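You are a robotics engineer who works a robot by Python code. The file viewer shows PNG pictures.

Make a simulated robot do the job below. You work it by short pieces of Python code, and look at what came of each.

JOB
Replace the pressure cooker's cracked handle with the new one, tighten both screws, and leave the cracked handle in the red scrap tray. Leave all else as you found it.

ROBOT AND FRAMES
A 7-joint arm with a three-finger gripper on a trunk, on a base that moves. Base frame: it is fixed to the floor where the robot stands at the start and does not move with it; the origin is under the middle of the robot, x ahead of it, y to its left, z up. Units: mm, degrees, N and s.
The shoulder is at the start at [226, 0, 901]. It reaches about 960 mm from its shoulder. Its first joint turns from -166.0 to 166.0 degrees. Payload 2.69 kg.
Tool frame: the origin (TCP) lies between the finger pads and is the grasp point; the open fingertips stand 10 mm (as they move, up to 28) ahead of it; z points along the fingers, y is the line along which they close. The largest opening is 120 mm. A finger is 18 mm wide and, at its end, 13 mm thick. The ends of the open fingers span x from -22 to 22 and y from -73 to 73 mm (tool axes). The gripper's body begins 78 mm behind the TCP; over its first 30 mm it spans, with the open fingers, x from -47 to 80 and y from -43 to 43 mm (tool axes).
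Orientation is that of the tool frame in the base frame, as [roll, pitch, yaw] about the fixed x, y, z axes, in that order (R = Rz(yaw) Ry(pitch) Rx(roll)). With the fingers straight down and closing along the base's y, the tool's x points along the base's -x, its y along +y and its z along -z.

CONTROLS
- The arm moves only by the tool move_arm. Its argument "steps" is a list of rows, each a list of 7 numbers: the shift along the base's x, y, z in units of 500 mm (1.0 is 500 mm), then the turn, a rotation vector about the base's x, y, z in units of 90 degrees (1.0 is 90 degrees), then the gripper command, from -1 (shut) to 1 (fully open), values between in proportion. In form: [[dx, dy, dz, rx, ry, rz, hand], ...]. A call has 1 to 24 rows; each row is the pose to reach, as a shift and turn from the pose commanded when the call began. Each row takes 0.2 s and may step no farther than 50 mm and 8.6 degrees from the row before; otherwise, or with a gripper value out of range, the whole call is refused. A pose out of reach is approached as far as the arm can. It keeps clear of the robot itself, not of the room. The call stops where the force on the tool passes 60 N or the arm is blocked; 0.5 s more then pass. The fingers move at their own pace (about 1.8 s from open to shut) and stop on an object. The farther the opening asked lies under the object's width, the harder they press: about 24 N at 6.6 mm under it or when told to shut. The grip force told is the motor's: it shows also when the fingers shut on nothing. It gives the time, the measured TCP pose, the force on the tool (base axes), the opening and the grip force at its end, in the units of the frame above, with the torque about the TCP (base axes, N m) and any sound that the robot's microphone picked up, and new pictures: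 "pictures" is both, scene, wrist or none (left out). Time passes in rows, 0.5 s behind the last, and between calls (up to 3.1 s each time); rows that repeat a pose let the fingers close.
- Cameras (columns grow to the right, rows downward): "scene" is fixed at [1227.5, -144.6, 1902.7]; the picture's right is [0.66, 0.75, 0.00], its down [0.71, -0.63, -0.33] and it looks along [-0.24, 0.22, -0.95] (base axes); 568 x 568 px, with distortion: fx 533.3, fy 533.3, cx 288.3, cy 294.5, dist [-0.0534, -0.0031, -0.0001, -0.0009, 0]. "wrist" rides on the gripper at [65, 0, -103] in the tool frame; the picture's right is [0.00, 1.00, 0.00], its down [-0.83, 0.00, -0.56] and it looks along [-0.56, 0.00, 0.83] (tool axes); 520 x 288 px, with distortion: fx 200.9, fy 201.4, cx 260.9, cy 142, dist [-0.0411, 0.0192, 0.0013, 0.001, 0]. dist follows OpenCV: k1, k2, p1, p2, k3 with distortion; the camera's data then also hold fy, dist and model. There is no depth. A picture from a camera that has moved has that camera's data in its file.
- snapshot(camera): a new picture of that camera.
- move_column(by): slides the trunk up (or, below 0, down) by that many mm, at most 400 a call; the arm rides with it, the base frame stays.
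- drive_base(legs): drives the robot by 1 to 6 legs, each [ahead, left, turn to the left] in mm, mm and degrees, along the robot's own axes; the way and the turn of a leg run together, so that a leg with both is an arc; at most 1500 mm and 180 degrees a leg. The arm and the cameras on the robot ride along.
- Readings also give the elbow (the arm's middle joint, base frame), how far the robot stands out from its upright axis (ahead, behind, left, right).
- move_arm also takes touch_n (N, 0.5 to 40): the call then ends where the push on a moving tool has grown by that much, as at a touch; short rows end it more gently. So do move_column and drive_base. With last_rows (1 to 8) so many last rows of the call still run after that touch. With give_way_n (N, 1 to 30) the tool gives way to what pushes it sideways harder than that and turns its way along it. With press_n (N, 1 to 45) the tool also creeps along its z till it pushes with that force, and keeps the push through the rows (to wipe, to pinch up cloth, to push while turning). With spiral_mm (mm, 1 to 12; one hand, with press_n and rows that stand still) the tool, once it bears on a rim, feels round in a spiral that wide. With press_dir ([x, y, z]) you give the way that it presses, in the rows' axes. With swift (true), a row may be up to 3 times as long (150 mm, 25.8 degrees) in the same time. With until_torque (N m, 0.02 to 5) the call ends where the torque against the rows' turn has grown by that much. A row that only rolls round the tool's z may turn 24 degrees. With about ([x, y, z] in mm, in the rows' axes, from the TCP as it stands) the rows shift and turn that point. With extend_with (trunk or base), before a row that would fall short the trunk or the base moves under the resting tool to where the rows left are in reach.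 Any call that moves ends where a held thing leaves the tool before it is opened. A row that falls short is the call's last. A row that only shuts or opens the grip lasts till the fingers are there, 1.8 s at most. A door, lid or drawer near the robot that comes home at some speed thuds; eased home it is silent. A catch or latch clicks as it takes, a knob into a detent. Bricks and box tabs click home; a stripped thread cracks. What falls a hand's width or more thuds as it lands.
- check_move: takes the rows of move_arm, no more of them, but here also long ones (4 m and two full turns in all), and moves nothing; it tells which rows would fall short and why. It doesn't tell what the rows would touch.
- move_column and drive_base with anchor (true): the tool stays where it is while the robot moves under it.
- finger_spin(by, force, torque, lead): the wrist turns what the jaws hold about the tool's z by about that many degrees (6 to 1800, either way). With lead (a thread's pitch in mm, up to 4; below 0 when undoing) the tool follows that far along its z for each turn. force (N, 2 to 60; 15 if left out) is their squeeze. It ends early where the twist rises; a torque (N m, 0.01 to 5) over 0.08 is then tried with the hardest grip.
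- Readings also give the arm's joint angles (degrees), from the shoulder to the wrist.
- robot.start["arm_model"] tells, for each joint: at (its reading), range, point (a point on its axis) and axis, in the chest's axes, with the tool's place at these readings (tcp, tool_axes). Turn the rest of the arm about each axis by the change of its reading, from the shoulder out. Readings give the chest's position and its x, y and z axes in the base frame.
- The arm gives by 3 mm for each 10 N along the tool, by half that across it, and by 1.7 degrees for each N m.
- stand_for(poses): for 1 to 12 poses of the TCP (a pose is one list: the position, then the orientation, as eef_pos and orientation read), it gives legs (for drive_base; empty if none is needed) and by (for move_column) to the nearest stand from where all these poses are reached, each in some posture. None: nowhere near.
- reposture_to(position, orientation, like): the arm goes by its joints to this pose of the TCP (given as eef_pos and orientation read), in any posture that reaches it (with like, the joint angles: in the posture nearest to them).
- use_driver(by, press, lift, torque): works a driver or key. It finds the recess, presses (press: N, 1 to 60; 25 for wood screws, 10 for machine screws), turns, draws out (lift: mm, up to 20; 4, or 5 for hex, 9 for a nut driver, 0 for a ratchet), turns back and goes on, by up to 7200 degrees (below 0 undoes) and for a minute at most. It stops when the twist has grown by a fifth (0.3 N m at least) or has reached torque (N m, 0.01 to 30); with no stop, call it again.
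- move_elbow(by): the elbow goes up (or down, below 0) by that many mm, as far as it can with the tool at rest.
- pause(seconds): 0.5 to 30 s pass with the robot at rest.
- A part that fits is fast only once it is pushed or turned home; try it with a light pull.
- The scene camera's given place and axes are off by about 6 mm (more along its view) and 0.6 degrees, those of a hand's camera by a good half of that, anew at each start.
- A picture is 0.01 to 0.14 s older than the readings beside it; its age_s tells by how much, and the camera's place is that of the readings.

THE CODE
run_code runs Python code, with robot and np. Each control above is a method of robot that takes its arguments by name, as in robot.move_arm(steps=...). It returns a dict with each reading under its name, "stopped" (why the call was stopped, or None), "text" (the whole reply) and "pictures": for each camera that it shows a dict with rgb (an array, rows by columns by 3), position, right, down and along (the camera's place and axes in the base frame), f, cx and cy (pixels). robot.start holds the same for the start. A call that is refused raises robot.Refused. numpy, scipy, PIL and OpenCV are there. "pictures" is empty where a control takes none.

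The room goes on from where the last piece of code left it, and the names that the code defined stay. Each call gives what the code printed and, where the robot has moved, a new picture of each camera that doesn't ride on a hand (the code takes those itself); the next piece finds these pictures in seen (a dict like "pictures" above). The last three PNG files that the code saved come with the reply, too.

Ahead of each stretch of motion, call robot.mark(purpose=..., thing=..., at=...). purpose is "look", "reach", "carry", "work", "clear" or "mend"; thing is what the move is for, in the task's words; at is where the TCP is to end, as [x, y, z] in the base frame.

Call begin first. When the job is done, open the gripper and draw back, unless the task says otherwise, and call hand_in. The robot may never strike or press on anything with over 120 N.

Request:
begin()

```text
The code runs in /workdir/runs/start0.
t: 0.0
eef_pos: [481.6, 127.1, 1059.2]
orientation: [180.0, 0.0, 180.0]
ft_force: [0.4, 0.3, 0.7]
wrist_torque: [-0.03, 0.02, 0.01]
grip_width: 119.9
grip_force: 0.0
joint angles: [45.0, 122.8, -43.7, 106.7, -39.9, 115.2, -92.1]
elbow: [445.1, -187.9, 1115.0]
trunk travel left (down, up): [-478.0, 135.0]
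robot x, y, heading: [0.7, -0.4, 0.0]
stands out: [535.0, 306.0, 306.0, 306.0]
chest position: [125.1, -0.1, 899.6]
chest axes: [[1.0, 0.0, 0.0], [0.0, 1.0, 0.0], [0.0, 0.0, 1.0]]
at 0 s; pictures: scene
```

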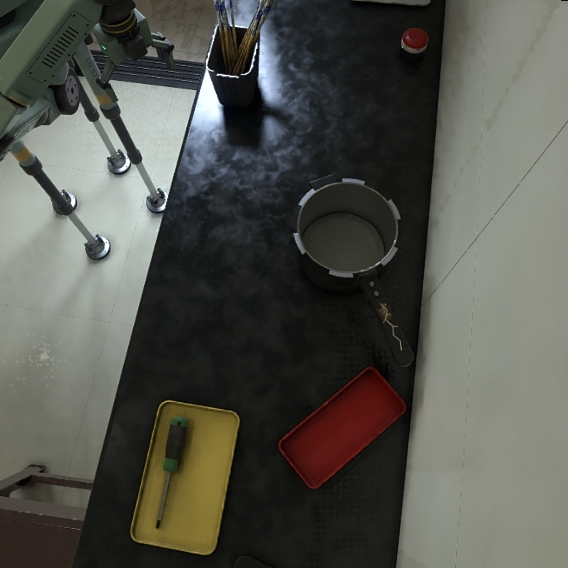

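```python
import numpy as np, cv2
from PIL import Image
print({k:(v if k!='pictures' else list(v)) for k,v in robot.start.items()})
s=robot.snapshot(camera='scene'); w=robot.snapshot(camera='wrist')
print(s.keys())
for p in (s,w):
    for c,d in p['pictures'].items():
        print(c,{k:v for k,v in d.items() if k!='rgb'})
S0=s['pictures']['scene'];W0=w['pictures']['wrist']
Image.fromarray(S0['rgb']).resize((1420,1420),Image.LANCZOS).save('s.png')
Image.fromarray(W0['rgb']).resize((1300,720),Image.LANCZOS).save('w.png')
```

```text
{'stopped': None, 'text': 't: 0.0\neef_pos: [481.6, 127.1, 1059.2]\norientation: [180.0, 0.0, 180.0]\nft_force: [0.4, 0.3, 0.7]\nwrist_torque: [-0.03, 0.02, 0.01]\ngrip_width: 119.9\ngrip_force: 0.0\njoint angles: [45.0, 122.8, -43.7, 106.7, -39.9, 115.2, -92.1]\nelbow: [445.1, -187.9, 1115.0]\ntrunk travel left (down, up): [-478.0, 135.0]\nrobot x, y, heading: [0.7, -0.4, 0.0]\nstands out: [535.0, 306.0, 306.0, 306.0]\nchest position: [125.1, -0.1, 899.6]\nchest axes: [[1.0, 0.0, 0.0], [0.0, 1.0, 0.0], [0.0, 0.0, 1.0]]', 't': 0.0, 'eef_pos': [481.6, 127.1, 1059.2], 'orientation': [180.0, 0.0, 180.0], 'ft_force': [0.4, 0.3, 0.7], 'wrist_torque': [-0.03, 0.02, 0.01], 'grip_width': 119.9, 'grip_force': 0.0, 'joint angles': [45.0, 122.8, -43.7, 106.7, -39.9, 115.2, -92.1], 'elbow': [445.1, -187.9, 1115.0], 'trunk travel left (down, up)': [-478.0, 135.0], 'robot x, y, heading': [0.7, -0.4, 0.0], 'stands out': [535.0, 306.0, 306.0, 306.0], 'chest position': [125.1, -0.1, 899.6], 'chest axes': [[1.0, 0.0, 0.0], [0.0, 1.0, 0.0], [0.0, 0.0, 1.0]], 'pictures': ['scene', 'wrist'], 'arm_model': {'at': [45.02, 122.83, -43.73, 106.72, -39.95, 115.16, -92.06], 'range': [[-164.0, 164.0], [-66.0, 124.0], [-147.0, 147.0], [2.0, 147.0], [-164.0, 164.0], [-115.0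, 115.0], [-172.0, 172.0]], 'point': [[100.0, 0.0, 100.0], [100.0, 0.0, 0.0], [164.2, -64.2, 58.5], [321.3, -187.0, 216.6], [347.3, -95.1, 290.1], [355.2, 126.3, 394.2], [355.2, 126.3, 324.2]], 'axis': [[0.0, 0.0, -1.0], [-0.7074, -0.7069, 0.0], [0.594, -0.5944, 0.5421], [-0.776, -0.2457, 0.5809], [0.0323, 0.9044, 0.4255], [-0.9994, 0.0357, -0.0002], [0.0002, 0.0004, -1.0]], 'slides': [False, False, False, False, False, False, False], 'tcp': [355.2, 126.4, 158.8], 'tool_axes': [[-1.0, -0.0002, -0.0002], [-0.0002, 1.0, 0.0004], [0.0002, 0.0004, -1.0]]}}
dict_keys(['stopped', 'text', 'taken', 'pictures'])
scene {'position': array([1227.5, -144.6, 1902.7]), 'right': array([0.6643, 0.7475, 0.    ]), 'down': array([ 0.7064, -0.6278, -0.3268]), 'along': array([-0.2442,  0.2171, -0.9451]), 'f': 533.3, 'cx': 288.3, 'cy': 294.5, 'fy': 533.3, 'dist': array([-0.0534, -0.0031, -0.0001, -0.0009,  0.    ]), 'model': 'radial', 'age_s': 0.078}
wrist {'position': array([ 416.6,  126. , 1162.2]), 'right': array([-4.9e-03,  1.0e+00,  3.0e-04]), 'down': array([0.8311, 0.0039, 0.5561]), 'along': array([ 0.5561,  0.003 , -0.8311]), 'f': 200.9, 'cx': 260.9, 'cy': 142.0, 'fy': 201.4, 'dist': array([-0.0411,  0.0192,  0.0013,  0.001 ,  0.    ]), 'model': 'radial', 'age_s': 0.019}
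at 0 s; pictures: s.png, w.png
```

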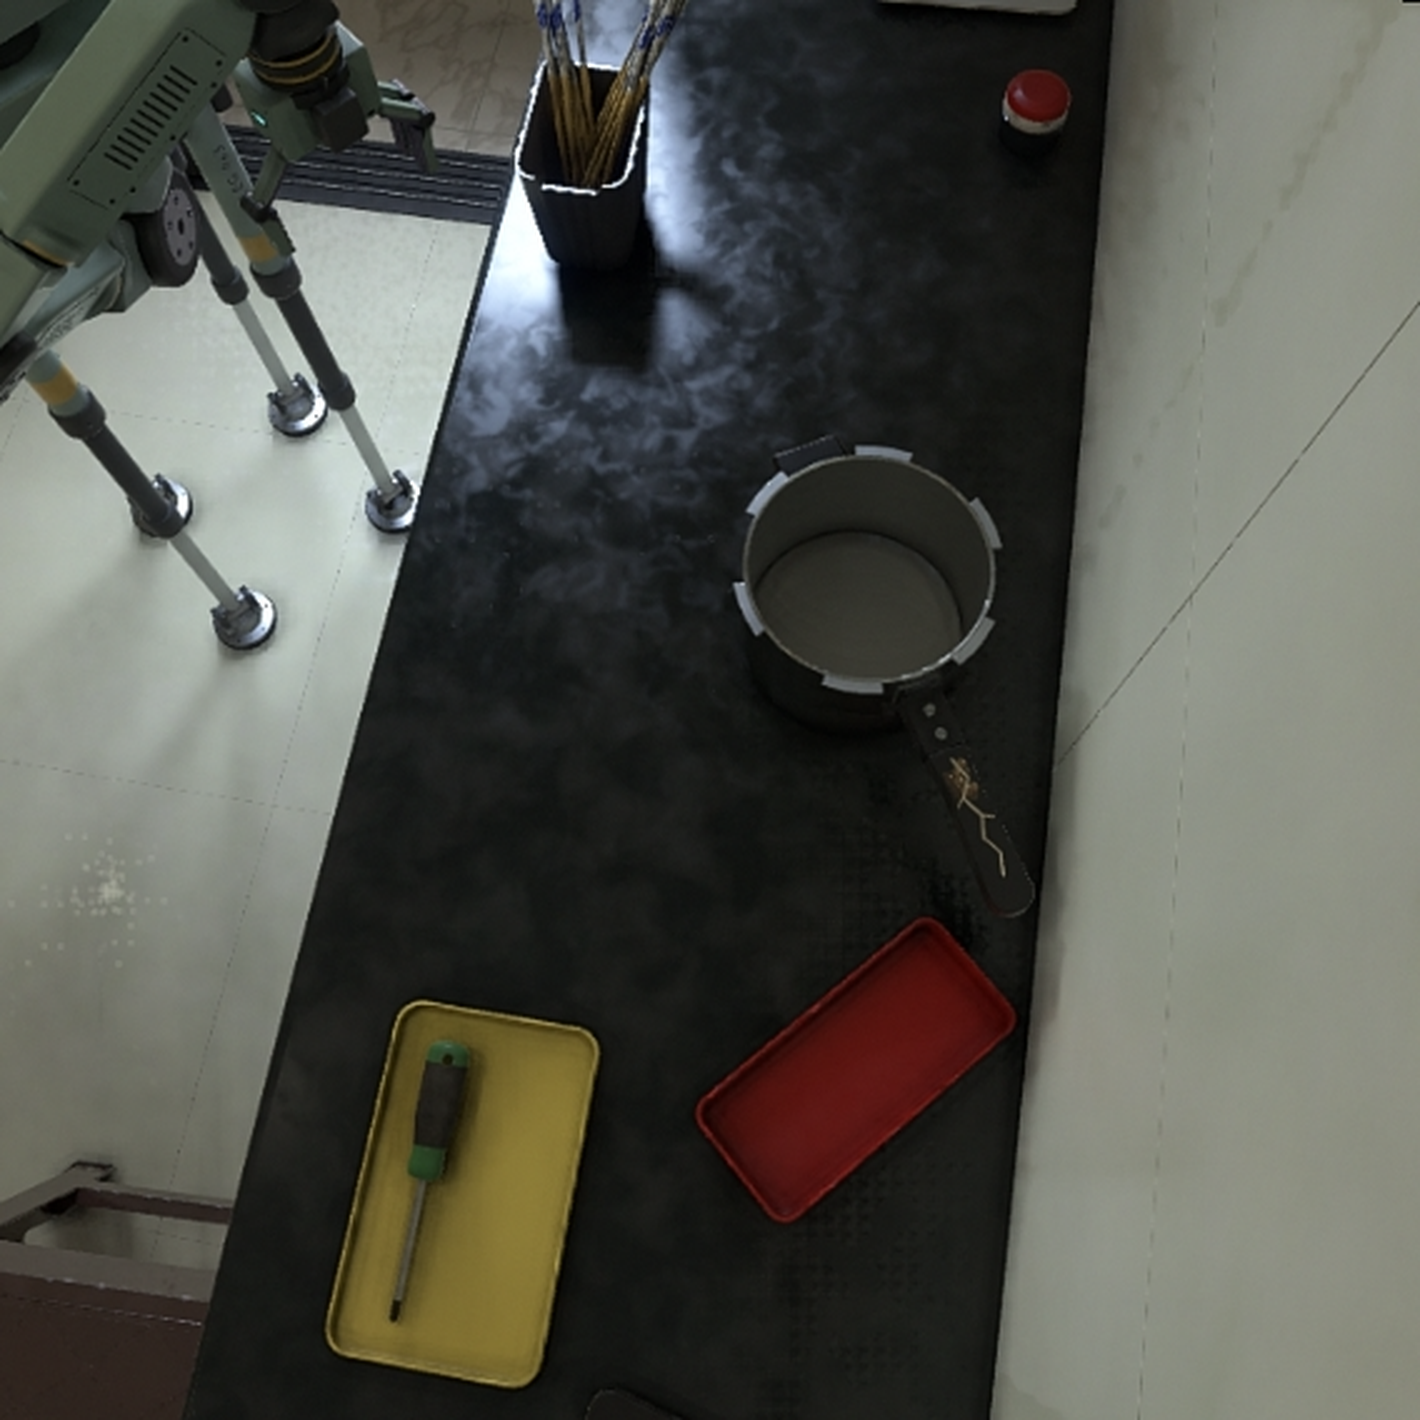

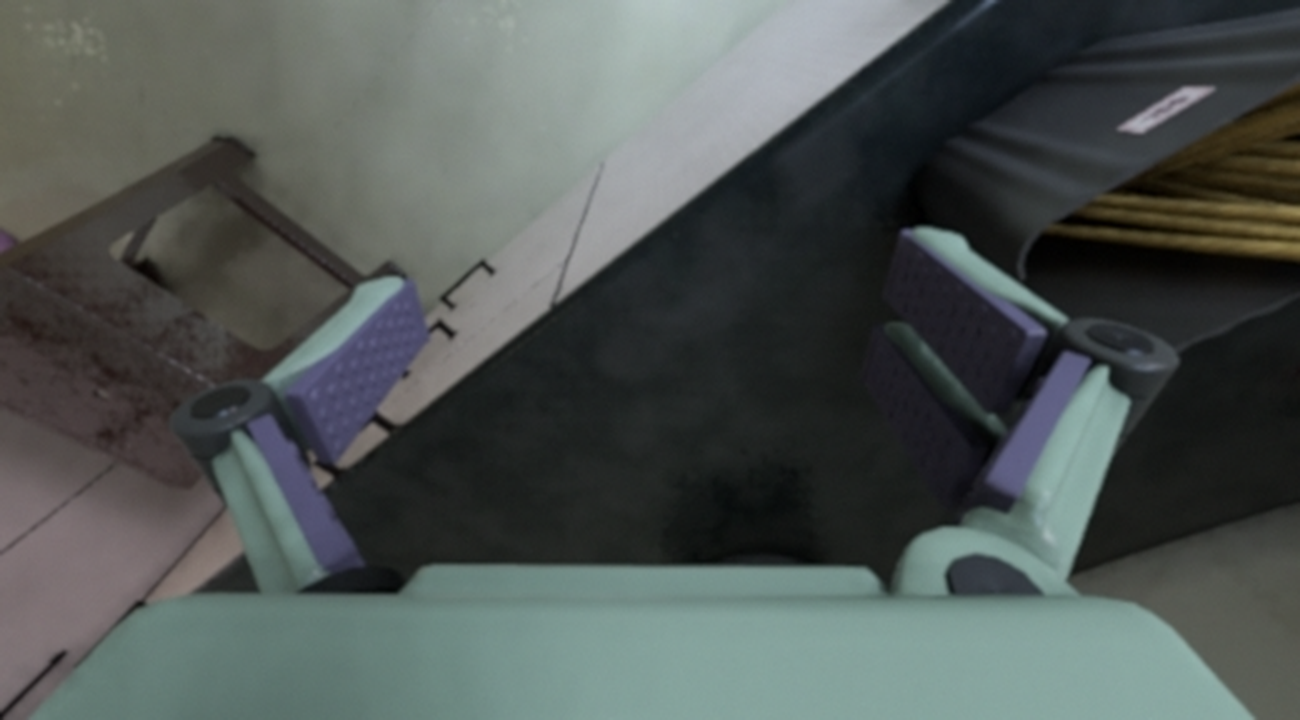

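```python
from scipy.spatial.transform import Rotation as Rot
def gam(rgb,g=0.5):
    return (255*(rgb/255.)**g).clip(0,255).astype(np.uint8)
def K(c): return np.array([[c['f'],0,c['cx']],[0,c['fy'],c['cy']],[0,0,1.]])
def ray(c,u,v):
    x,y=cv2.undistortPointsIter(np.array([[[u,v]]],float),K(c),np.array(c['dist'],float),None,None,(3,100,1e-9))[0,0]
    d=x*np.array(c['right'])+y*np.array(c['down'])+np.array(c['along'])
    return d/np.linalg.norm(d)
def bp(c,u,v,z):
    d=ray(c,u,v);p=np.array(c['position']);return p+d*(z-p[2])/d[2]
def proj(c,P):
    P=np.atleast_2d(np.array(P,float))-np.array(c['position'])
    Rm=np.array([c['right'],c['down'],c['along']])
    Q=P@Rm.T
    uv,_=cv2.projectPoints(Q,np.zeros(3),np.zeros(3),K(c),np.array(c['dist'],float))
    return uv[:,0].squeeze()
def tri(obs):
    A=np.zeros((3,3));b=np.zeros(3)
    for c,u,v in obs:
        d=ray(c,u,v);M=np.eye(3)-np.outer(d,d);A+=M;b+=M@np.array(c['position'])
    P=np.linalg.solve(A,b)
    res=[np.linalg.norm(np.cross(ray(c,u,v),P-np.array(c['position']))) for c,u,v in obs]
    return P,np.round(res,2)
def crop(img,x0,y0,x1,y1,sc,name,g=0.6,grid=None):
    if isinstance(img,dict): img=img['rgb']
    im=gam(img,g)[y0:y1,x0:x1]
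    im=cv2.resize(im,None,fx=sc,fy=sc,interpolation=cv2.INTER_CUBIC)
    if grid:
        im=im.copy()
        for x in range((x0//grid+1)*grid,x1,grid):
            X=int((x-x0+.5)*sc);cv2.line(im,(X,0),(X,8),(255,255,0),1);cv2.putText(im,str(x),(X-12,22),0,0.4,(255,255,0),1)
        for y in range((y0//grid+1)*grid,y1,grid):
            Y=int((y-y0+.5)*sc);cv2.line(im,(0,Y),(8,Y),(255,255,0),1);cv2.putText(im,str(y),(10,Y+4),0,0.4,(255,255,0),1)
    Image.fromarray(im).save(name)
    return im
def avg(cam,n=6):
    ps=[robot.snapshot(camera=cam)['pictures'][cam] for _ in range(n)]
    d=dict(ps[-1]);d['rgb']=np.mean([p['rgb'].astype(float) for p in ps],0)
    return d
S0=avg('scene',4)
crop(S0,0,0,568,568,2.4,'s.png',0.5,50)
crop(S0,280,160,440,380,6,'s2.png',0.5,20)
crop(S0,100,380,340,568,5,'s3.png',0.5,20)
```

```text
at 0 s; pictures: s.png, s2.png, s3.png
```

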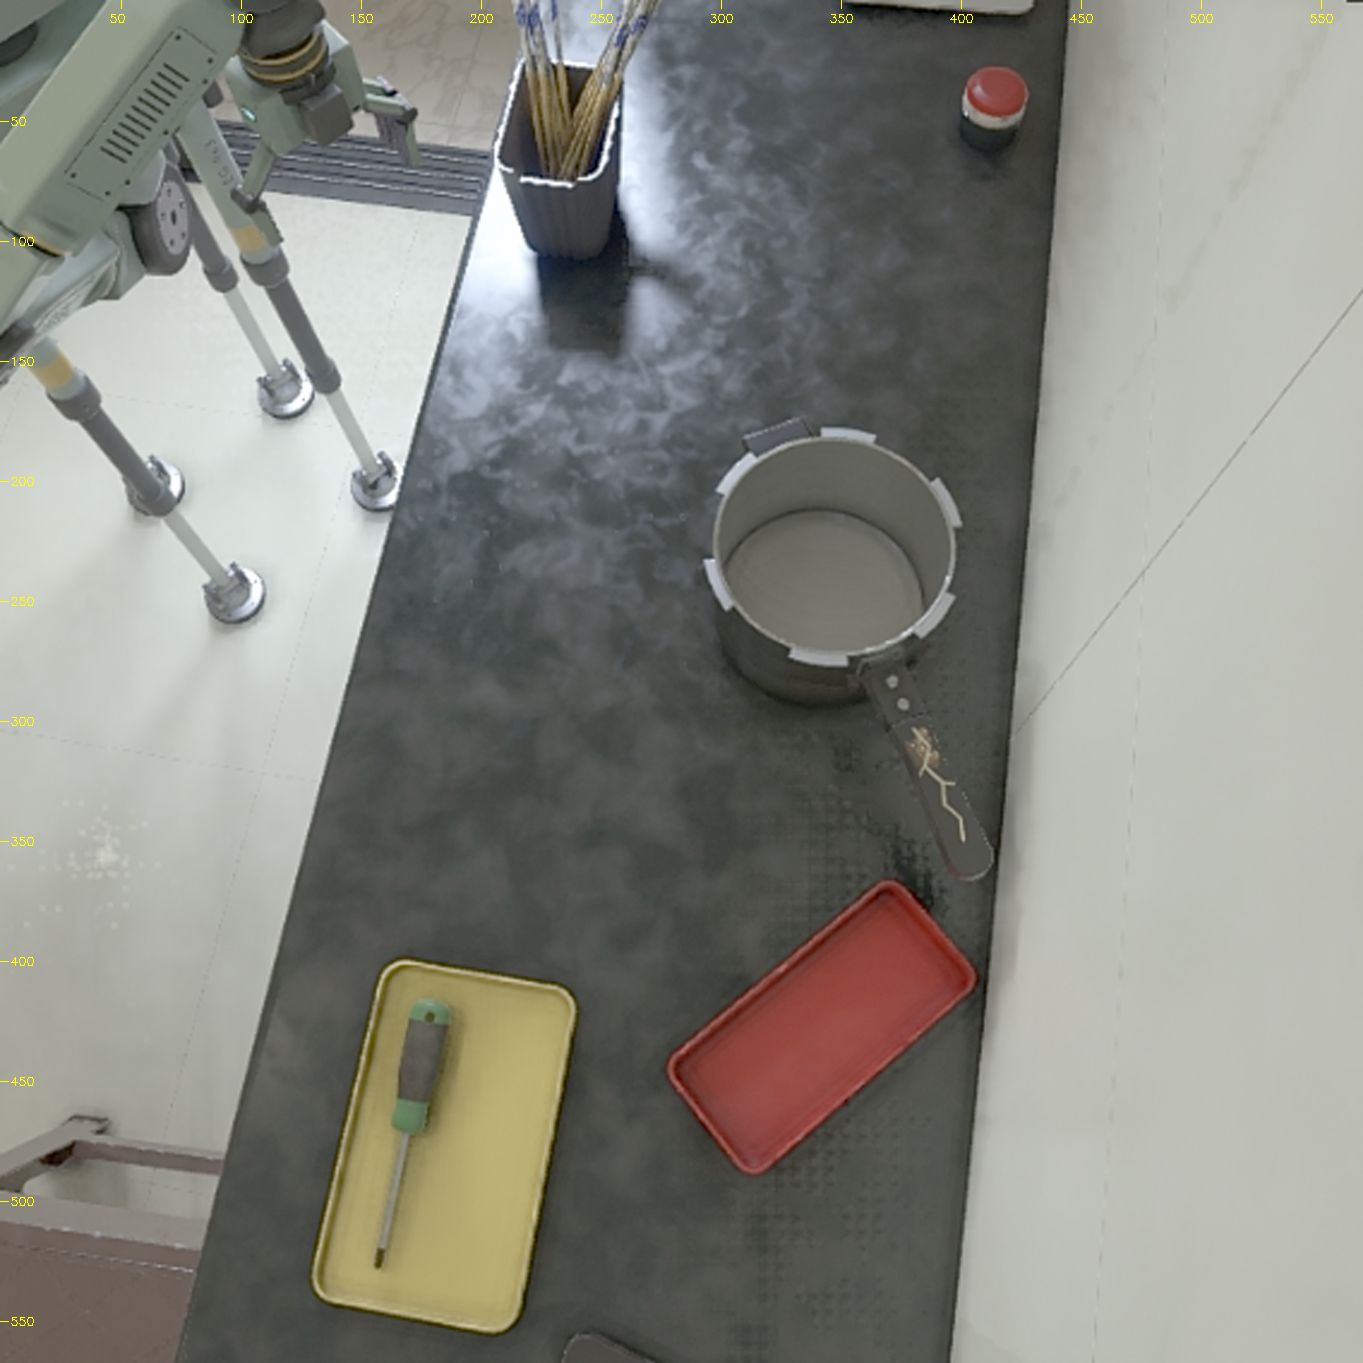

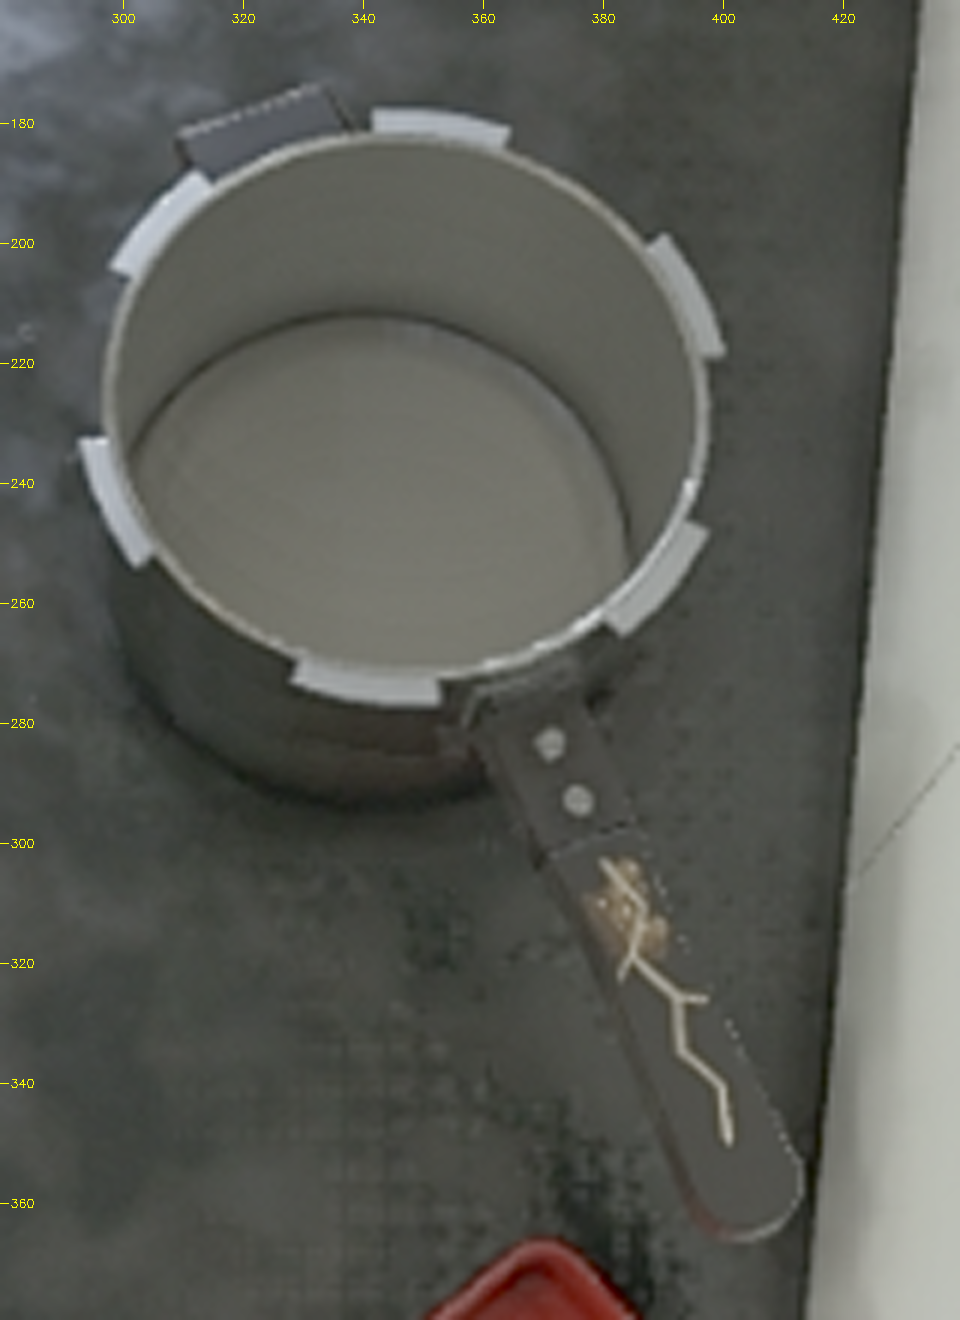

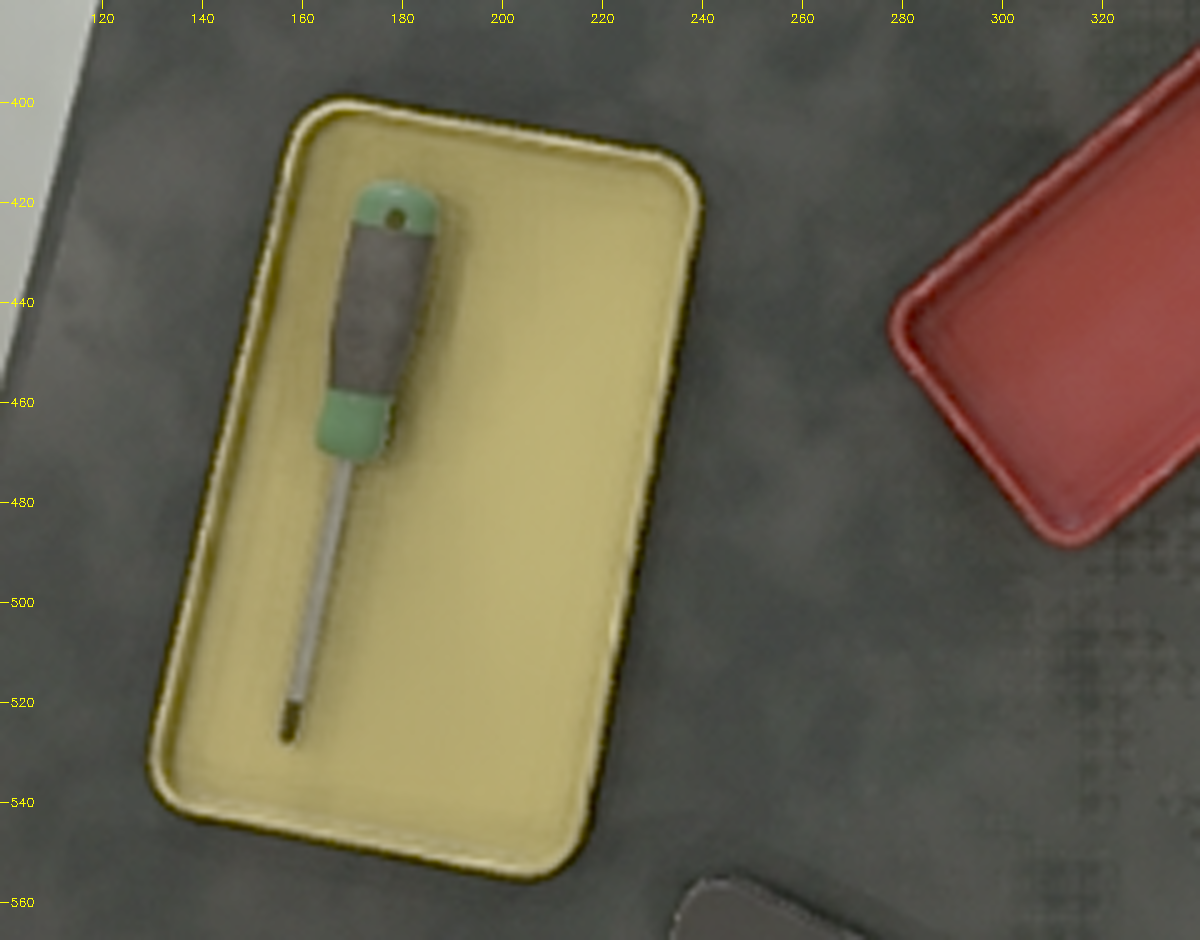

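```python
W0=avg('wrist',4)
crop(W0,0,0,520,288,2.6,'w.png',0.5,20)
crop(S0,60,40,280,568,2.6,'s.png',0.5,20)
for z in (800,850,900):
    print(z)
    print(' scene edge',[np.round(bp(S0,u,v,z)) for u,v in [(197,100),(133,330),(77,560)]])
    print(' wrist edge',[np.round(bp(W0,u,v,z)) for u,v in [(385,3),(222,125),(132,192)]])
    print(' wall',[np.round(bp(S0,u,v,z)) for u,v in [(443,10),(421,300),(396,560)]])
```

```text
800
 scene edge [array([401., 282., 800.]), array([ 781., -194.,  800.]), array([1075., -547.,  800.])]
 wrist edge [array([406., 313., 800.]), array([617.,  47., 800.]), array([ 819., -214.,  800.])]
 wall [array([606., 979., 800.]), array([1145.,  317.,  800.]), array([1476.,  -92.,  800.])]
850
 scene edge [array([438., 263., 850.]), array([ 802., -192.,  850.]), array([1082., -529.,  850.])]
 wrist edge [array([408., 287., 850.]), array([590.,  58., 850.]), array([ 764., -167.,  850.])]
 wall [array([634., 928., 850.]), array([1149.,  296.,  850.]), array([1465.,  -94.,  850.])]
900
 scene edge [array([476., 243., 900.]), array([ 822., -190.,  900.]), array([1089., -510.,  900.])]
 wrist edge [array([409., 261., 900.]), array([562.,  69., 900.]), array([ 708., -120.,  900.])]
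 wall [array([663., 877., 900.]), array([1153.,  275.,  900.]), array([1453.,  -97.,  900.])]
at 0 s; pictures: w.png, s.png
```

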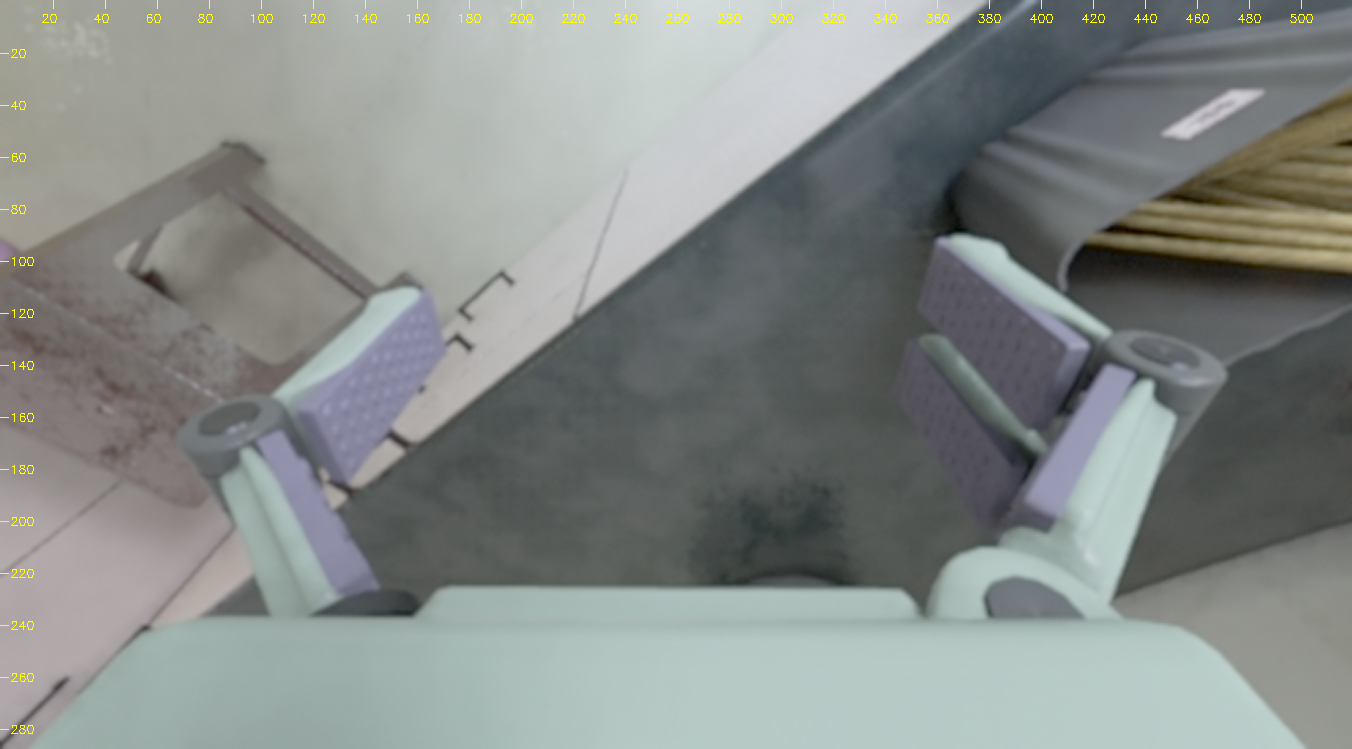

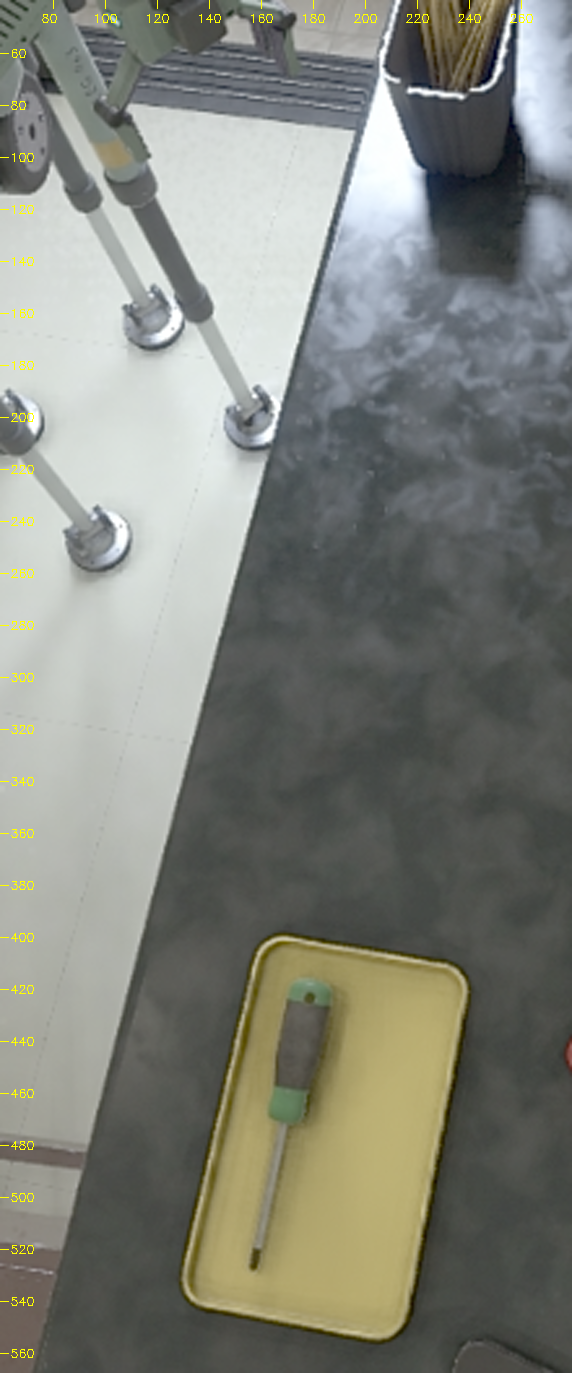

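```python
a=np.radians(39.0)
N=np.array([np.cos(a),np.sin(a),0]);T=np.array([-np.sin(a),np.cos(a),0]);Z=np.array([0,0,1.])
def nt(p): p=np.array(p,float);return np.round([p@N,p@T,p[2]],1)
def W(n,t,z): return n*N+t*T+z*Z
# rim vs. bottom circle of the pot
def fitc(P):
    P=np.array(P)[:,:2];A=np.c_[2*P,np.ones(len(P))];x=np.linalg.lstsq(A,(P**2).sum(1),rcond=None)[0];return x[:2],np.sqrt(x[2]+x[:2]@x[:2])
def c2(X,Y): return (280+X/6-.5,160+Y/6-.5)
rim=[c2(*p) for p in [(110,400),(260,162),(400,138),(560,180),(704,400),(660,550),(500,662),(230,625),(160,548)]]
bot=[c2(*p) for p in [(130,455),(240,345),(370,315),(500,355),(590,440),(628,530)]]
for z in (950,975,1000,1025):
    print('rim',z,fitc([bp(S0,*p,z) for p in rim]))
for z in (840,860,880):
    print('bot',z,fitc([bp(S0,*p,z) for p in bot]))
for nm,uv,z in [('s1',(371.3,283.3),985),('s2',(375.7,293),985),('hend',(406,366),985),('drv butt',(179,416),872),('drv neck',(169,471),872),('drv tip',(157,528),865),('red',(342,427),860),('new',(244,557),875),('chop',(237,85),855),('edge',(197,100),855),('edge',(77,560),855),('wall',(421,300),855),('wall',(396,560),855),('stool',(36,468),0),('stool top',(0,505),400),('stool top',(85,525),400)]:
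    p=bp(S0,*uv,z);print(nm,np.round(p),nt(p))
print('stool w',nt(bp(W0,90,55,0)),nt(bp(W0,158,108,0)))
```

```text
rim 950 (array([950.63570089, 257.13352622]), np.float64(98.69107030590924))
rim 975 (array([957.90095489, 246.59155272]), np.float64(96.10129728434013))
rim 1000 (array([965.16620888, 236.04957921]), np.float64(93.51152426277552))
rim 1025 (array([972.43146287, 225.50760571]), np.float64(90.92175124120043))
bot 840 (array([954.38307706, 251.44333721]), np.float64(94.22117345301298))
bot 860 (array([959.52313395, 243.98980682]), np.float64(92.44793220992143))
bot 880 (array([964.66319084, 236.53627643]), np.float64(90.67469096681337))
s1 [1075.  195.  985.] [ 958.3 -525.5  985. ]
s2 [1094.  187.  985.] [ 968.3 -543.   985. ]
hend [1226.  132.  985.] [1035.8 -668.7  985. ]
drv butt [1006. -226.  872.] [ 639.6 -808.7  872. ]
drv neck [1073. -302.  872.] [ 643.7 -909.8  872. ]
drv tip [1136. -381.  865.] [  643.2 -1010.7   865. ]
red [1227.   -6.  860.] [ 949.3 -777.   860. ]
new [1276. -292.  875.] [  808.  -1030.2   875. ]
chop [472. 361. 855.] [593.5 -16.3 855. ]
edge [442. 261. 855.] [507.3 -75.5 855. ]
edge [1083. -527.  855.] [  510.1 -1090.8   855. ]
wall [1149.  294.  855.] [1078.3 -494.5  855. ]
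wall [1463.  -95.  855.] [1077.7 -994.5  855. ]
stool [ 631. -778.    0.] [    1.1 -1002.1     0. ]
stool top [ 773. -774.  400.] [  113.4 -1087.5   400. ]
stool top [ 964. -627.  400.] [  354.9 -1093.6   400. ]
stool w [  -28.1 -1024.2     0. ] [ 401.2 -996.3    0. ]
at 0 s; pictures: none, as the robot has not moved
```

```python
from scipy.optimize import least_squares
AM=robot.start['arm_model']
AX=np.array(AM['axis']);AX/=np.linalg.norm(AX,axis=1)[:,None];PT=np.array(AM['point']);Q0=np.array(AM['at']);RG=np.array(AM['range'])
TC0=np.array(AM['tcp']);TA0=np.array(AM['tool_axes']).T
def fk(q):
    R=np.eye(3);p=np.zeros(3);pts=[]
    for i in range(7):
        pts.append(R@PT[i]+p)
        Ri=Rot.from_rotvec(AX[i]*np.radians(q[i]-Q0[i])).as_matrix()
        p=p+R@(PT[i]-Ri@PT[i]);R=R@Ri
    return R@TC0+p,R@TA0,np.array(pts)
def ik(P,R,q0,chest,head,wq=0.002):
    Rc=Rot.from_euler('z',head,degrees=True).as_matrix()
    Pl=Rc.T@(P-chest);Rl=Rc.T@R
    def f(q):
        p,r,_=fk(q)
        return np.r_[p-Pl,Rot.from_matrix(r@Rl.T).as_rotvec()*300,wq*(q-q0)]
    s=least_squares(f,np.clip(q0,RG[:,0]+.01,RG[:,1]-.01),bounds=(RG[:,0],RG[:,1]))
    p,r,pts=fk(s.x)
    return s.x,np.linalg.norm(s.fun[:6]),(pts@Rc.T+chest)
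def Rtool(zdir,xdir):
    z=np.array(zdir,float);z/=np.linalg.norm(z);x=np.array(xdir,float);x=x-z*(x@z);x/=np.linalg.norm(x)
    return np.c_[x,np.cross(z,x),z]
def hd(deg): return np.cos(np.radians(deg))*N+np.sin(np.radians(deg))*T   # direction in counter axes
def Rdown(deg): return Rtool(-Z,-hd(deg))  # camera looks toward hd(deg)
print([np.round(bp(S0,u,v,0)) for u,v in [(118,162),(157,200),(97,246),(64,203)]])
for n0,t0 in [(160,-600)]:
    ch=W(n0+125,t0,1035)
    for nm,P,R in [('screw',W(963,-535,1165),Rdown(0)),('screw',W(963,-535,1185),Rdown(0)),('drv',W(641,-870,880),Rdown(-90)),('drv',W(641,-870,880),Rdown(90)),('new',W(850,-1100,880),Rdown(-60)),
      ('edgeL top',W(520,-230,880),Rdown(0)),('edgeL',W(490,-230,870),Rtool(hd(0),Z)),('edgeL20',W(490,-230,870),Rtool(hd(20),Z)),('edgeR',W(490,-1130,870),Rtool(hd(-20),Z))]:
        q,e,pts=ik(P,R,Q0,ch,39)
        print(nm,np.round(q),round(e,1),'elbow',nt(pts[3]),'wrist',nt(pts[5]))
r=robot.check_move(steps=[[0,0,-0.1,0,0,0,1]]);print(r)
```

```text
[array([-172.,  150.,    0.]), array([ 82., 164.,   0.]), array([  87., -135.,    0.]), array([-162., -127.,    0.])]
screw [  22.  123.  -85.   48.  -67.  115. -148.] 0.0 elbow [ 675.3 -679.6 1235.7] wrist [ 963.1 -535.  1400.4]
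screw [  22.  124.  -84.   47.  -67.  115. -148.] 11.2 elbow [ 672.3 -680.3 1239.6] wrist [ 956.4 -538.4 1413. ]
drv [111.  96. -79. 128. -79.  95. -72.] 0.0 elbow [ 289.5 -946.3 1077.3] wrist [ 641.  -870.  1115.4]
drv [  78.   91.  -73.  147.  -77.  115. -172.] 250.4 elbow [ 495.1 -944.2 1050.7] wrist [ 645.6 -620.9 1110.8]
new [  71.   97.  -89.   47.  -85.   95. -143.] 0.0 elbow [ 534.8 -926.2 1079.8] wrist [  850.  -1100.1  1115.4]
edgeL top [ -6. 107. -86. 124. -74.  84. -50.] 0.0 elbow [ 723.4 -528.1 1140.8] wrist [ 520.  -230.  1115.4]
edgeL [ -79.  122. -147.  119.  -85.  115.  172.] 26.3 elbow [ 429.4 -282.8 1203.2] wrist [ 257.9 -218.1  891.4]
edgeL20 [ -76.  124. -146.  131. -103.  115.  172.] 34.1 elbow [ 441.5 -289.3 1211.4] wrist [ 271.8 -288.6  891.9]
edgeR [  79.  124. -147.  147. -164.  114. -172.] 379.4 elbow [ 464.3 -905.5 1211.8] wrist [ 560.2 -755.9  896.7]
{'stopped': None, 'text': 'every row is in reach', 'every row is in reach': '', 'pictures': {}}
at 0 s; pictures: scene
```

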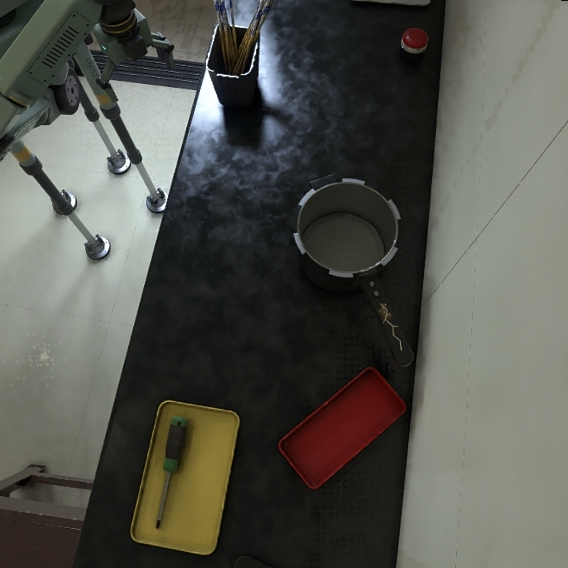

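```python
for d in (250,300,350,400,450,500,550,580,610,640):
    def f(q):
        p,r,_=fk(q)
        return np.r_[(p[:2]-[100+d,0])*3,(r[:,2]-[0,0,-1])*3000,(p[2]-600)*0.05]
    s=least_squares(f,np.clip(Q0,RG[:,0]+.01,RG[:,1]-.01),bounds=(RG[:,0],RG[:,1]))
    p,r,pts=fk(s.x);print(d,np.round(p+[0,0,1035]),np.round(s.x))
print(robot.stand_for(poses=[list(W(963,-535,1165))+[180,0,219]]))
```

```text
250 [ 350.   -0. 1202.] [ 76. 124. -39. 109. -35. 115.  16.]
300 [ 400.    0. 1197.] [ 70. 124. -46. 104. -41. 115.  14.]
350 [ 450.    0. 1193.] [ 64. 124. -53.  98. -47. 115.  10.]
400 [ 500.    0. 1188.] [ 58. 124. -59.  90. -52. 115.   5.]
450 [ 550.    0. 1183.] [ 51. 124. -65.  82. -56. 115.  -1.]
500 [ 600.    0. 1178.] [ 44. 124. -72.  71. -61. 115.  -6.]
550 [ 650.    0. 1172.] [ 35. 124. -80.  58. -64. 115. -14.]
580 [ 680.   -0. 1168.] [ 29. 124. -86.  48. -66. 115. -20.]
610 [ 710.   -0. 1163.] [ 19. 124. -96.  33. -66. 115. 172.]
640 [ 740.    0. 1138.] [   5.  121. -123.   11.  -52.  114.  -37.]
{'stopped': None, 'text': 'legs: None\nby: None', 'legs': None, 'by': None, 'pictures': {}}
at 0 s; pictures: scene
```

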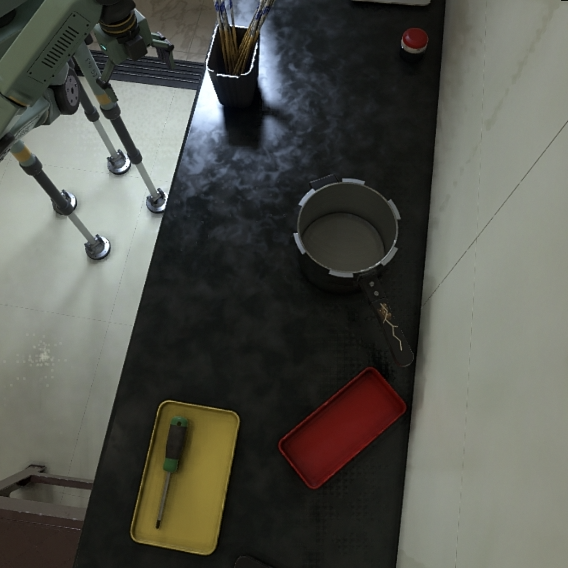

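```python
C=np.array([959.5,244.0])
for z in (950,960,970,980):
    a1=bp(S0,370.8,283.3,z);a2=bp(S0,375.7,293,z);e=bp(S0,405.5,359,z)
    d=(e-a1)[:2];d/=np.linalg.norm(d)
    v=a1[:2]-C
    print(z,nt(a1),nt(a2),'lat',round(d[0]*v[1]-d[1]*v[0],1),'rad',round(d@v,1),np.degrees(np.arctan2(d@T[:2],d@N[:2])))
for z in (1100,1120,1130,1140,1150,1160):
    r=robot.stand_for(poses=[list(W(963,-530,z))+[180,0,219]]);print(z,r['legs'],r['by'])
```

```text
950 [ 960.9 -512.   950. ] [ 972.3 -529.9  950. ] lat 4.0 rad 115.5 -59.71672783896164
960 [ 959.9 -515.9  960. ] [ 971.2 -533.7  960. ] lat 1.1 rad 118.4 -59.716727838961646
970 [ 958.9 -519.8  970. ] [ 970.  -537.4  970. ] lat -1.7 rad 121.3 -59.716727838961646
980 [ 957.9 -523.7  980. ] [ 968.9 -541.1  980. ] lat -4.6 rad 124.1 -59.71672783896161
1100 [[375.0, -150.0, 0.0], [0.0, 0.0, 15.0]] 100.0
1120 [[375.0, -150.0, 0.0], [0.0, 0.0, 15.0]] 100.0
1130 [[375.0, -150.0, 0.0], [0.0, 0.0, 15.0]] 100.0
1140 None None
1150 None None
1160 None None
at 0 s; pictures: scene
```

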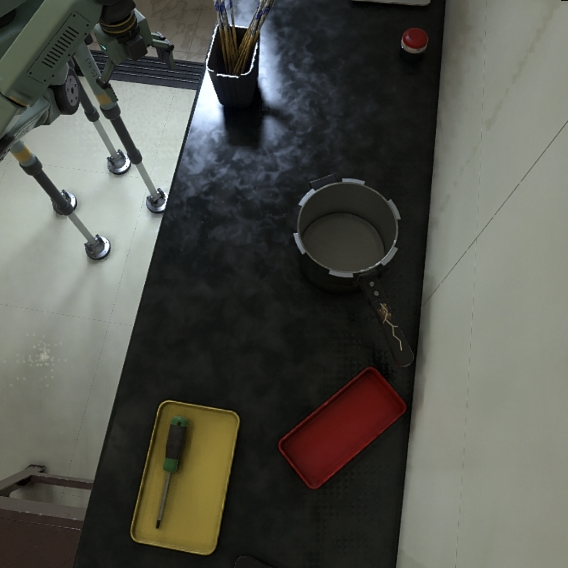

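```python
def follow(poses,q,ch,head,nsub=6):
    out=[];Pp,Rp=poses[0]
    q,e,pts=ik(Pp,Rp,q,ch,head);out.append((q,e,pts))
    for P,R in poses[1:]:
        rv=Rot.from_matrix(R@Rp.T).as_rotvec();em=0
        for k in range(1,nsub+1):
            s=k/nsub
            q,e,pts=ik(Pp+(P-Pp)*s,Rot.from_rotvec(rv*s).as_matrix()@Rp,q,ch,head,wq=0.02);em=max(em,e)
        out.append((q,em,pts));Pp,Rp=P,R
    return out
for n0,t0 in [(165,-600)]:
  for zc in (1035,):
    ch=W(n0+125,t0,zc)
    for te,dr in [(-230,0),(-230,30),(-150,0),(-150,30),(-150,45),(-1130,0),(-1130,-20),(-1130,-45),(-1200,-30)]:
        P=W(490,te,870)
        poses=[(W(641,-870,950),Rdown(-90)),(W(641,-870,950),Rdown(dr/2-45)),(P+hd(dr)*30+Z*10,Rdown(dr)),(P-hd(dr)*40,Rtool(hd(dr),Z)),(P,Rtool(hd(dr),Z))]
        o=follow(poses,np.array([111,96,-79,128,-79,95,-72.]),ch,39)
        print(te,dr)
        for q,e,pts in o[2:]: print('   ',np.round(q),round(e,1),'elbow',nt(pts[3]),'wrist',nt(pts[5]))
```

```text
-230 0
    [ -6. 121. -93. 124. -65.  71. -54.] 36.4 elbow [ 694.9 -530.  1216.7] wrist [ 520.  -230.  1115.4]
    [ -85.  123. -147.  116.  -79.  115.  172.] 54.7 elbow [ 397.8 -280.2 1203.9] wrist [ 218.  -219.1  896. ]
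    [ -79.  122. -147.  119.  -84.  115.  172.] 30.2 elbow [ 430.3 -282.3 1203.3] wrist [ 257.9 -218.1  891.9]
-230 30
    [ -9. 120. -94. 122. -66.  72. -84.] 36.3 elbow [ 694.  -514.8 1211.7] wrist [ 516.  -215.  1115.4]
    [ -21.  -66.  -64.  139. -140.  -27.  -96.] 83.9 elbow [  77.2 -684.6  874.3] wrist [ 251.5 -367.7  869.9]
    [ -12.  -66.  -64.  139. -138.  -18.  -98.] 0.0 elbow [  67.9 -636.1  874.4] wrist [ 286.1 -347.7  869.9]
-150 0
    [-19. 117. -97. 109. -66.  75. -57.] 26.3 elbow [ 684.2 -462.5 1194.5] wrist [ 520.  -150.  1115.4]
    [ -84.  119. -147.  105.  -87.  115.  165.] 28.9 elbow [ 404.5 -270.8 1184.2] wrist [ 220.9 -158.4  893.5]
    [ -79.  119. -147.  107.  -92.  115.  165.] 27.7 elbow [ 433.  -272.8 1183.2] wrist [ 258.9 -155.1  888.8]
-150 30
    [-21. 116. -98. 106. -67.  76. -87.] 25.2 elbow [ 681.6 -448.7 1186.4] wrist [ 516.  -135.  1115.4]
    [ -81.  122. -147.  128. -111.  115.  172.] 25.1 elbow [ 420.  -279.1 1199.3] wrist [ 251.5 -285.6  879.3]
    [ -75.  121. -147.  127. -119.  115.  168.] 8.1 elbow [ 456.4 -281.3 1192.7] wrist [ 286.3 -266.7  873.8]
-150 45
    [ -23.  115.  -97.  105.  -67.   77. -101.] 25.7 elbow [ 679.5 -441.7 1183.2] wrist [ 511.3 -128.8 1115.4]
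    [  84.   21. -147.  147. -164.   40.   -1.] 193.0 elbow [ 420.1 -698.2  688.1] wrist [ 512.3 -408.8  884.6]
    [  85.   17. -147.  146. -164.   43.   -2.] 190.5 elbow [ 415.5 -673.5  681.7] wrist [ 518.1 -399.3  894.1]
-1130 0
    [ 124.  106.  -92.  114.  -90.   83. -172.] 139.0 elbow [ 226.4 -908.1 1130.8] wrist [  570.5 -1011.   1088.3]
    [ 148.   88. -113.   84.   12.   66. -115.] 89.8 elbow [ 101.3 -816.6 1010.7] wrist [  214.6 -1130.    869.9]
    [ 146.   88. -112.   87.   12.   61. -116.] 0.0 elbow [ 110.6 -828.2 1007.9] wrist [  254.6 -1130.    869.9]
-1130 -20
    [ 123.   94.  -82.  101.  -90.   97. -172.] 72.2 elbow [ 226.  -921.2 1063.4] wrist [  546.1 -1082.7  1111.1]
    [162.  35. -69. 105. -68.  63. -62.] 20.2 elbow [ 195.9 -697.9  745.9] wrist [  231.2 -1035.8   870. ]
    [157.  35. -69. 105. -70.  59. -61.] 0.0 elbow [ 202.5 -715.5  748. ] wrist [  268.8 -1049.5   870. ]
-1130 -45
    [ 121.   90.  -78.   87.  -90.  102. -168.] 0.0 elbow [ 236.5 -927.5 1042.8] wrist [  511.2 -1151.3  1115.4]
    [ 164.    2.  -59.  127. -108.   65.  -47.] 0.0 elbow [ 366.4 -638.3  676.1] wrist [ 295.3 -935.3  870. ]
    [ 158.    9.  -62.  123. -110.   56.  -44.] 0.0 elbow [ 335.8 -655.   681.6] wrist [ 323.6 -963.5  870. ]
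-1200 -30
    [ 118.   96.  -86.   86.  -90.   93. -172.] 75.8 elbow [ 253.  -932.2 1076.9] wrist [  540.2 -1149.7  1108.9]
    [143.  27. -47. 102. -84.  63. -57.] 31.6 elbow [ 257.3 -730.9  725. ] wrist [  251.5 -1062.3   870. ]
    [138.  29. -47.  99. -85.  58. -57.] 0.0 elbow [ 260.9 -749.   731.7] wrist [  286.1 -1082.3   870. ]
at 0 s; pictures: none, as the robot has not moved
```

```python
for nm,uv in [('FL',(157,408)),('FR',(130,532)),('BL',(239.5,420)),('BR',(217,546)),('L1',(170,399)),('R1',(206,555))]:
    print(nm,nt(bp(S0,*uv,870)))
for nm,uv in [('r1',(277,445)),('r2',(313,489)),('r3',(406,407)),('r4',(370,366))]:
    print(nm,nt(bp(S0,*uv,880)))
def Rtilt(d,tl): return Rtool(hd(d)*np.cos(np.radians(tl))-Z*np.sin(np.radians(tl)),Z)
for n0,t0 in [(170,-600)]:
    ch=W(n0+125,t0,1035)
    for te,dr in [(-980,0),(-980,-10),(-970,-20),(-900,0)]:
        P=W(565,te,890)
        poses=[(W(641,-870,950),Rdown(-90)),(W(641,-870,880),Rdown(-90)),(P+hd(dr)*40+Z*10,Rdown(dr)),(P-hd(dr)*20+Z*60,Rtilt(dr,50)),(P-hd(dr)*60+Z*10,Rtilt(dr,10)),(P,Rtilt(dr,10)),(P+hd(dr)*60+Z*150,Rtilt(dr,50)),(W(750,-800,1120),Rdown(-50)),(W(963,-530,1145),Rdown(-90))]
        o=follow(poses,np.array([111,96,-79,128,-79,95,-72.]),ch,39)
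        print(te,dr)
        for q,e,pts in o[1:]: print('   ',np.round(q),round(e,1),'elbow',nt(pts[3]),'wrist',nt(pts[5]))
```

```text
FL [ 594.  -800.9  870. ]
FR [  597.6 -1025.2   870. ]
BL [ 754.5 -796.7  870. ]
BR [  756.9 -1021.1   870. ]
L1 [ 614.7 -779.9  870. ]
R1 [  740.6 -1039.    870. ]
r1 [ 832.9 -831.   880. ]
r2 [ 910.5 -897.   880. ]
r3 [1063.1 -722.8  880. ]
r4 [ 986.1 -655.2  880. ]
-980 0
    [113.  95. -79. 129. -79.  95. -73.] 0.0 elbow [ 289.  -943.5 1075.6] wrist [ 641.  -870.  1115.4]
    [ 113.   81.  -68.  118.  -89.  115. -172.] 33.4 elbow [ 285.7 -942.   990.8] wrist [ 615.9 -954.2 1138.1]
    [146.  75. -65. 126. -73.  82. -21.] 0.0 elbow [ 120.2 -821.2  954.7] wrist [ 393.7 -980.  1130.3]
    [164.  32. -68. 122. -69.  83. -49.] 0.0 elbow [ 207.7 -687.6  738.2] wrist [ 273.2 -980.   940.9]
    [159.  30. -71. 124. -76.  78. -47.] 0.0 elbow [ 227.8 -698.4  729.7] wrist [ 333.2 -980.   930.9]
    [129.  83. -54. 118. -72.  85.  -8.] 0.0 elbow [ 190.7 -897.5 1010.7] wrist [ 473.7 -980.  1220.3]
    [  85.  112.  -58.  100.  -60.  115. -102.] 0.0 elbow [ 454.1 -922.7 1187.4] wrist [ 750.  -800.  1355.4]
    [ 26. 124. -86.  56. -63. 111. -54.] 0.0 elbow [ 678.1 -700.4 1236.6] wrist [ 963.  -530.  1380.4]
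-980 -10
    [113.  95. -79. 129. -79.  95. -73.] 0.0 elbow [ 289.  -943.5 1075.6] wrist [ 641.  -870.  1115.4]
    [ 114.   81.  -68.  114.  -90.  114. -172.] 0.9 elbow [ 276.9 -939.   990.1] wrist [ 604.7 -986.3 1135.5]
    [147.  72. -63. 131. -81.  82.  -8.] 0.0 elbow [ 120.7 -815.3  938.7] wrist [ 396.3 -950.2 1130.3]
    [164.  17. -60. 131. -83.  90. -41.] 0.0 elbow [ 285.3 -663.1  696.1] wrist [ 277.6 -929.3  940.9]
    [158.  15. -64. 131. -91.  84. -41.] 0.0 elbow [ 303.8 -670.1  692. ] wrist [ 336.7 -939.7  930.9]
    [124.  76. -48. 121. -83.  93.   4.] 0.0 elbow [ 217.4 -908.9  972.5] wrist [ 475.1 -964.1 1220.3]
    [  85.  112.  -58.  100.  -60.  115. -102.] 0.0 elbow [ 454.1 -922.7 1187.4] wrist [ 750.  -800.  1355.4]
    [ 26. 124. -86.  56. -63. 111. -54.] 0.0 elbow [ 678.1 -700.4 1236.6] wrist [ 963.  -530.  1380.4]
-970 -20
    [113.  95. -79. 129. -79.  95. -73.] 0.0 elbow [ 289.  -943.5 1075.6] wrist [ 641.  -870.  1115.4]
    [ 118.   91.  -75.  115.  -83.  103. -163.] 0.0 elbow [ 254.5 -933.  1051.2] wrist [ 602.6 -983.7 1135.4]
    [157.  94. -73. 138. -76.  58.   2.] 0.0 elbow [  77.1 -769.3 1068.9] wrist [ 404.  -911.4 1130.3]
    [164.   2. -53. 141. -95.  97. -38.] 0.0 elbow [ 369.6 -636.7  676. ] wrist [ 290.8 -870.2  940.9]
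    [ 158.    1.  -59.  140. -104.   90.  -38.] 0.0 elbow [ 383.5 -637.2  675.4] wrist [ 347.2 -890.7  930.9]
    [120.  72. -44. 125. -92.  99.  15.] 0.0 elbow [ 240.  -915.6  949.9] wrist [ 479.2 -938.7 1220.3]
    [  85.  112.  -58.  100.  -60.  115. -102.] 0.0 elbow [ 454.1 -922.7 1187.4] wrist [ 750.  -800.  1355.4]
    [ 26. 124. -86.  56. -63. 111. -54.] 0.0 elbow [ 678.1 -700.4 1236.6] wrist [ 963.  -530.  1380.4]
-900 0
    [113.  95. -79. 129. -79.  95. -73.] 0.0 elbow [ 289.  -943.5 1075.6] wrist [ 641.  -870.  1115.4]
    [ 118.   89.  -72.  128.  -80.  105. -169.] 0.0 elbow [ 258.4 -934.9 1038.2] wrist [ 605.1 -900.  1135.4]
    [162.  99. -74. 140. -57.  56. -25.] 0.0 elbow [  69.1 -743.3 1099.4] wrist [ 393.7 -900.  1130.3]
    [164.  10. -55. 136. -76. 104. -40.] 0.0 elbow [ 323.6 -650.4  684. ] wrist [ 273.2 -900.   940.9]
    [160.   4. -60. 138. -86. 102. -41.] 0.0 elbow [ 363.6 -643.8  677.3] wrist [ 333.2 -900.   930.9]
    [123.  74. -44. 131. -76.  95.   7.] 0.0 elbow [ 224.1 -909.6  958.7] wrist [ 473.7 -900.  1220.3]
    [  85.  112.  -58.  100.  -60.  115. -102.] 0.0 elbow [ 454.1 -922.7 1187.4] wrist [ 750.  -800.  1355.4]
    [ 26. 124. -86.  56. -63. 111. -54.] 0.0 elbow [ 678.1 -700.4 1236.6] wrist [ 963.  -530.  1380.4]
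at 0 s; pictures: none, as the robot has not moved
```

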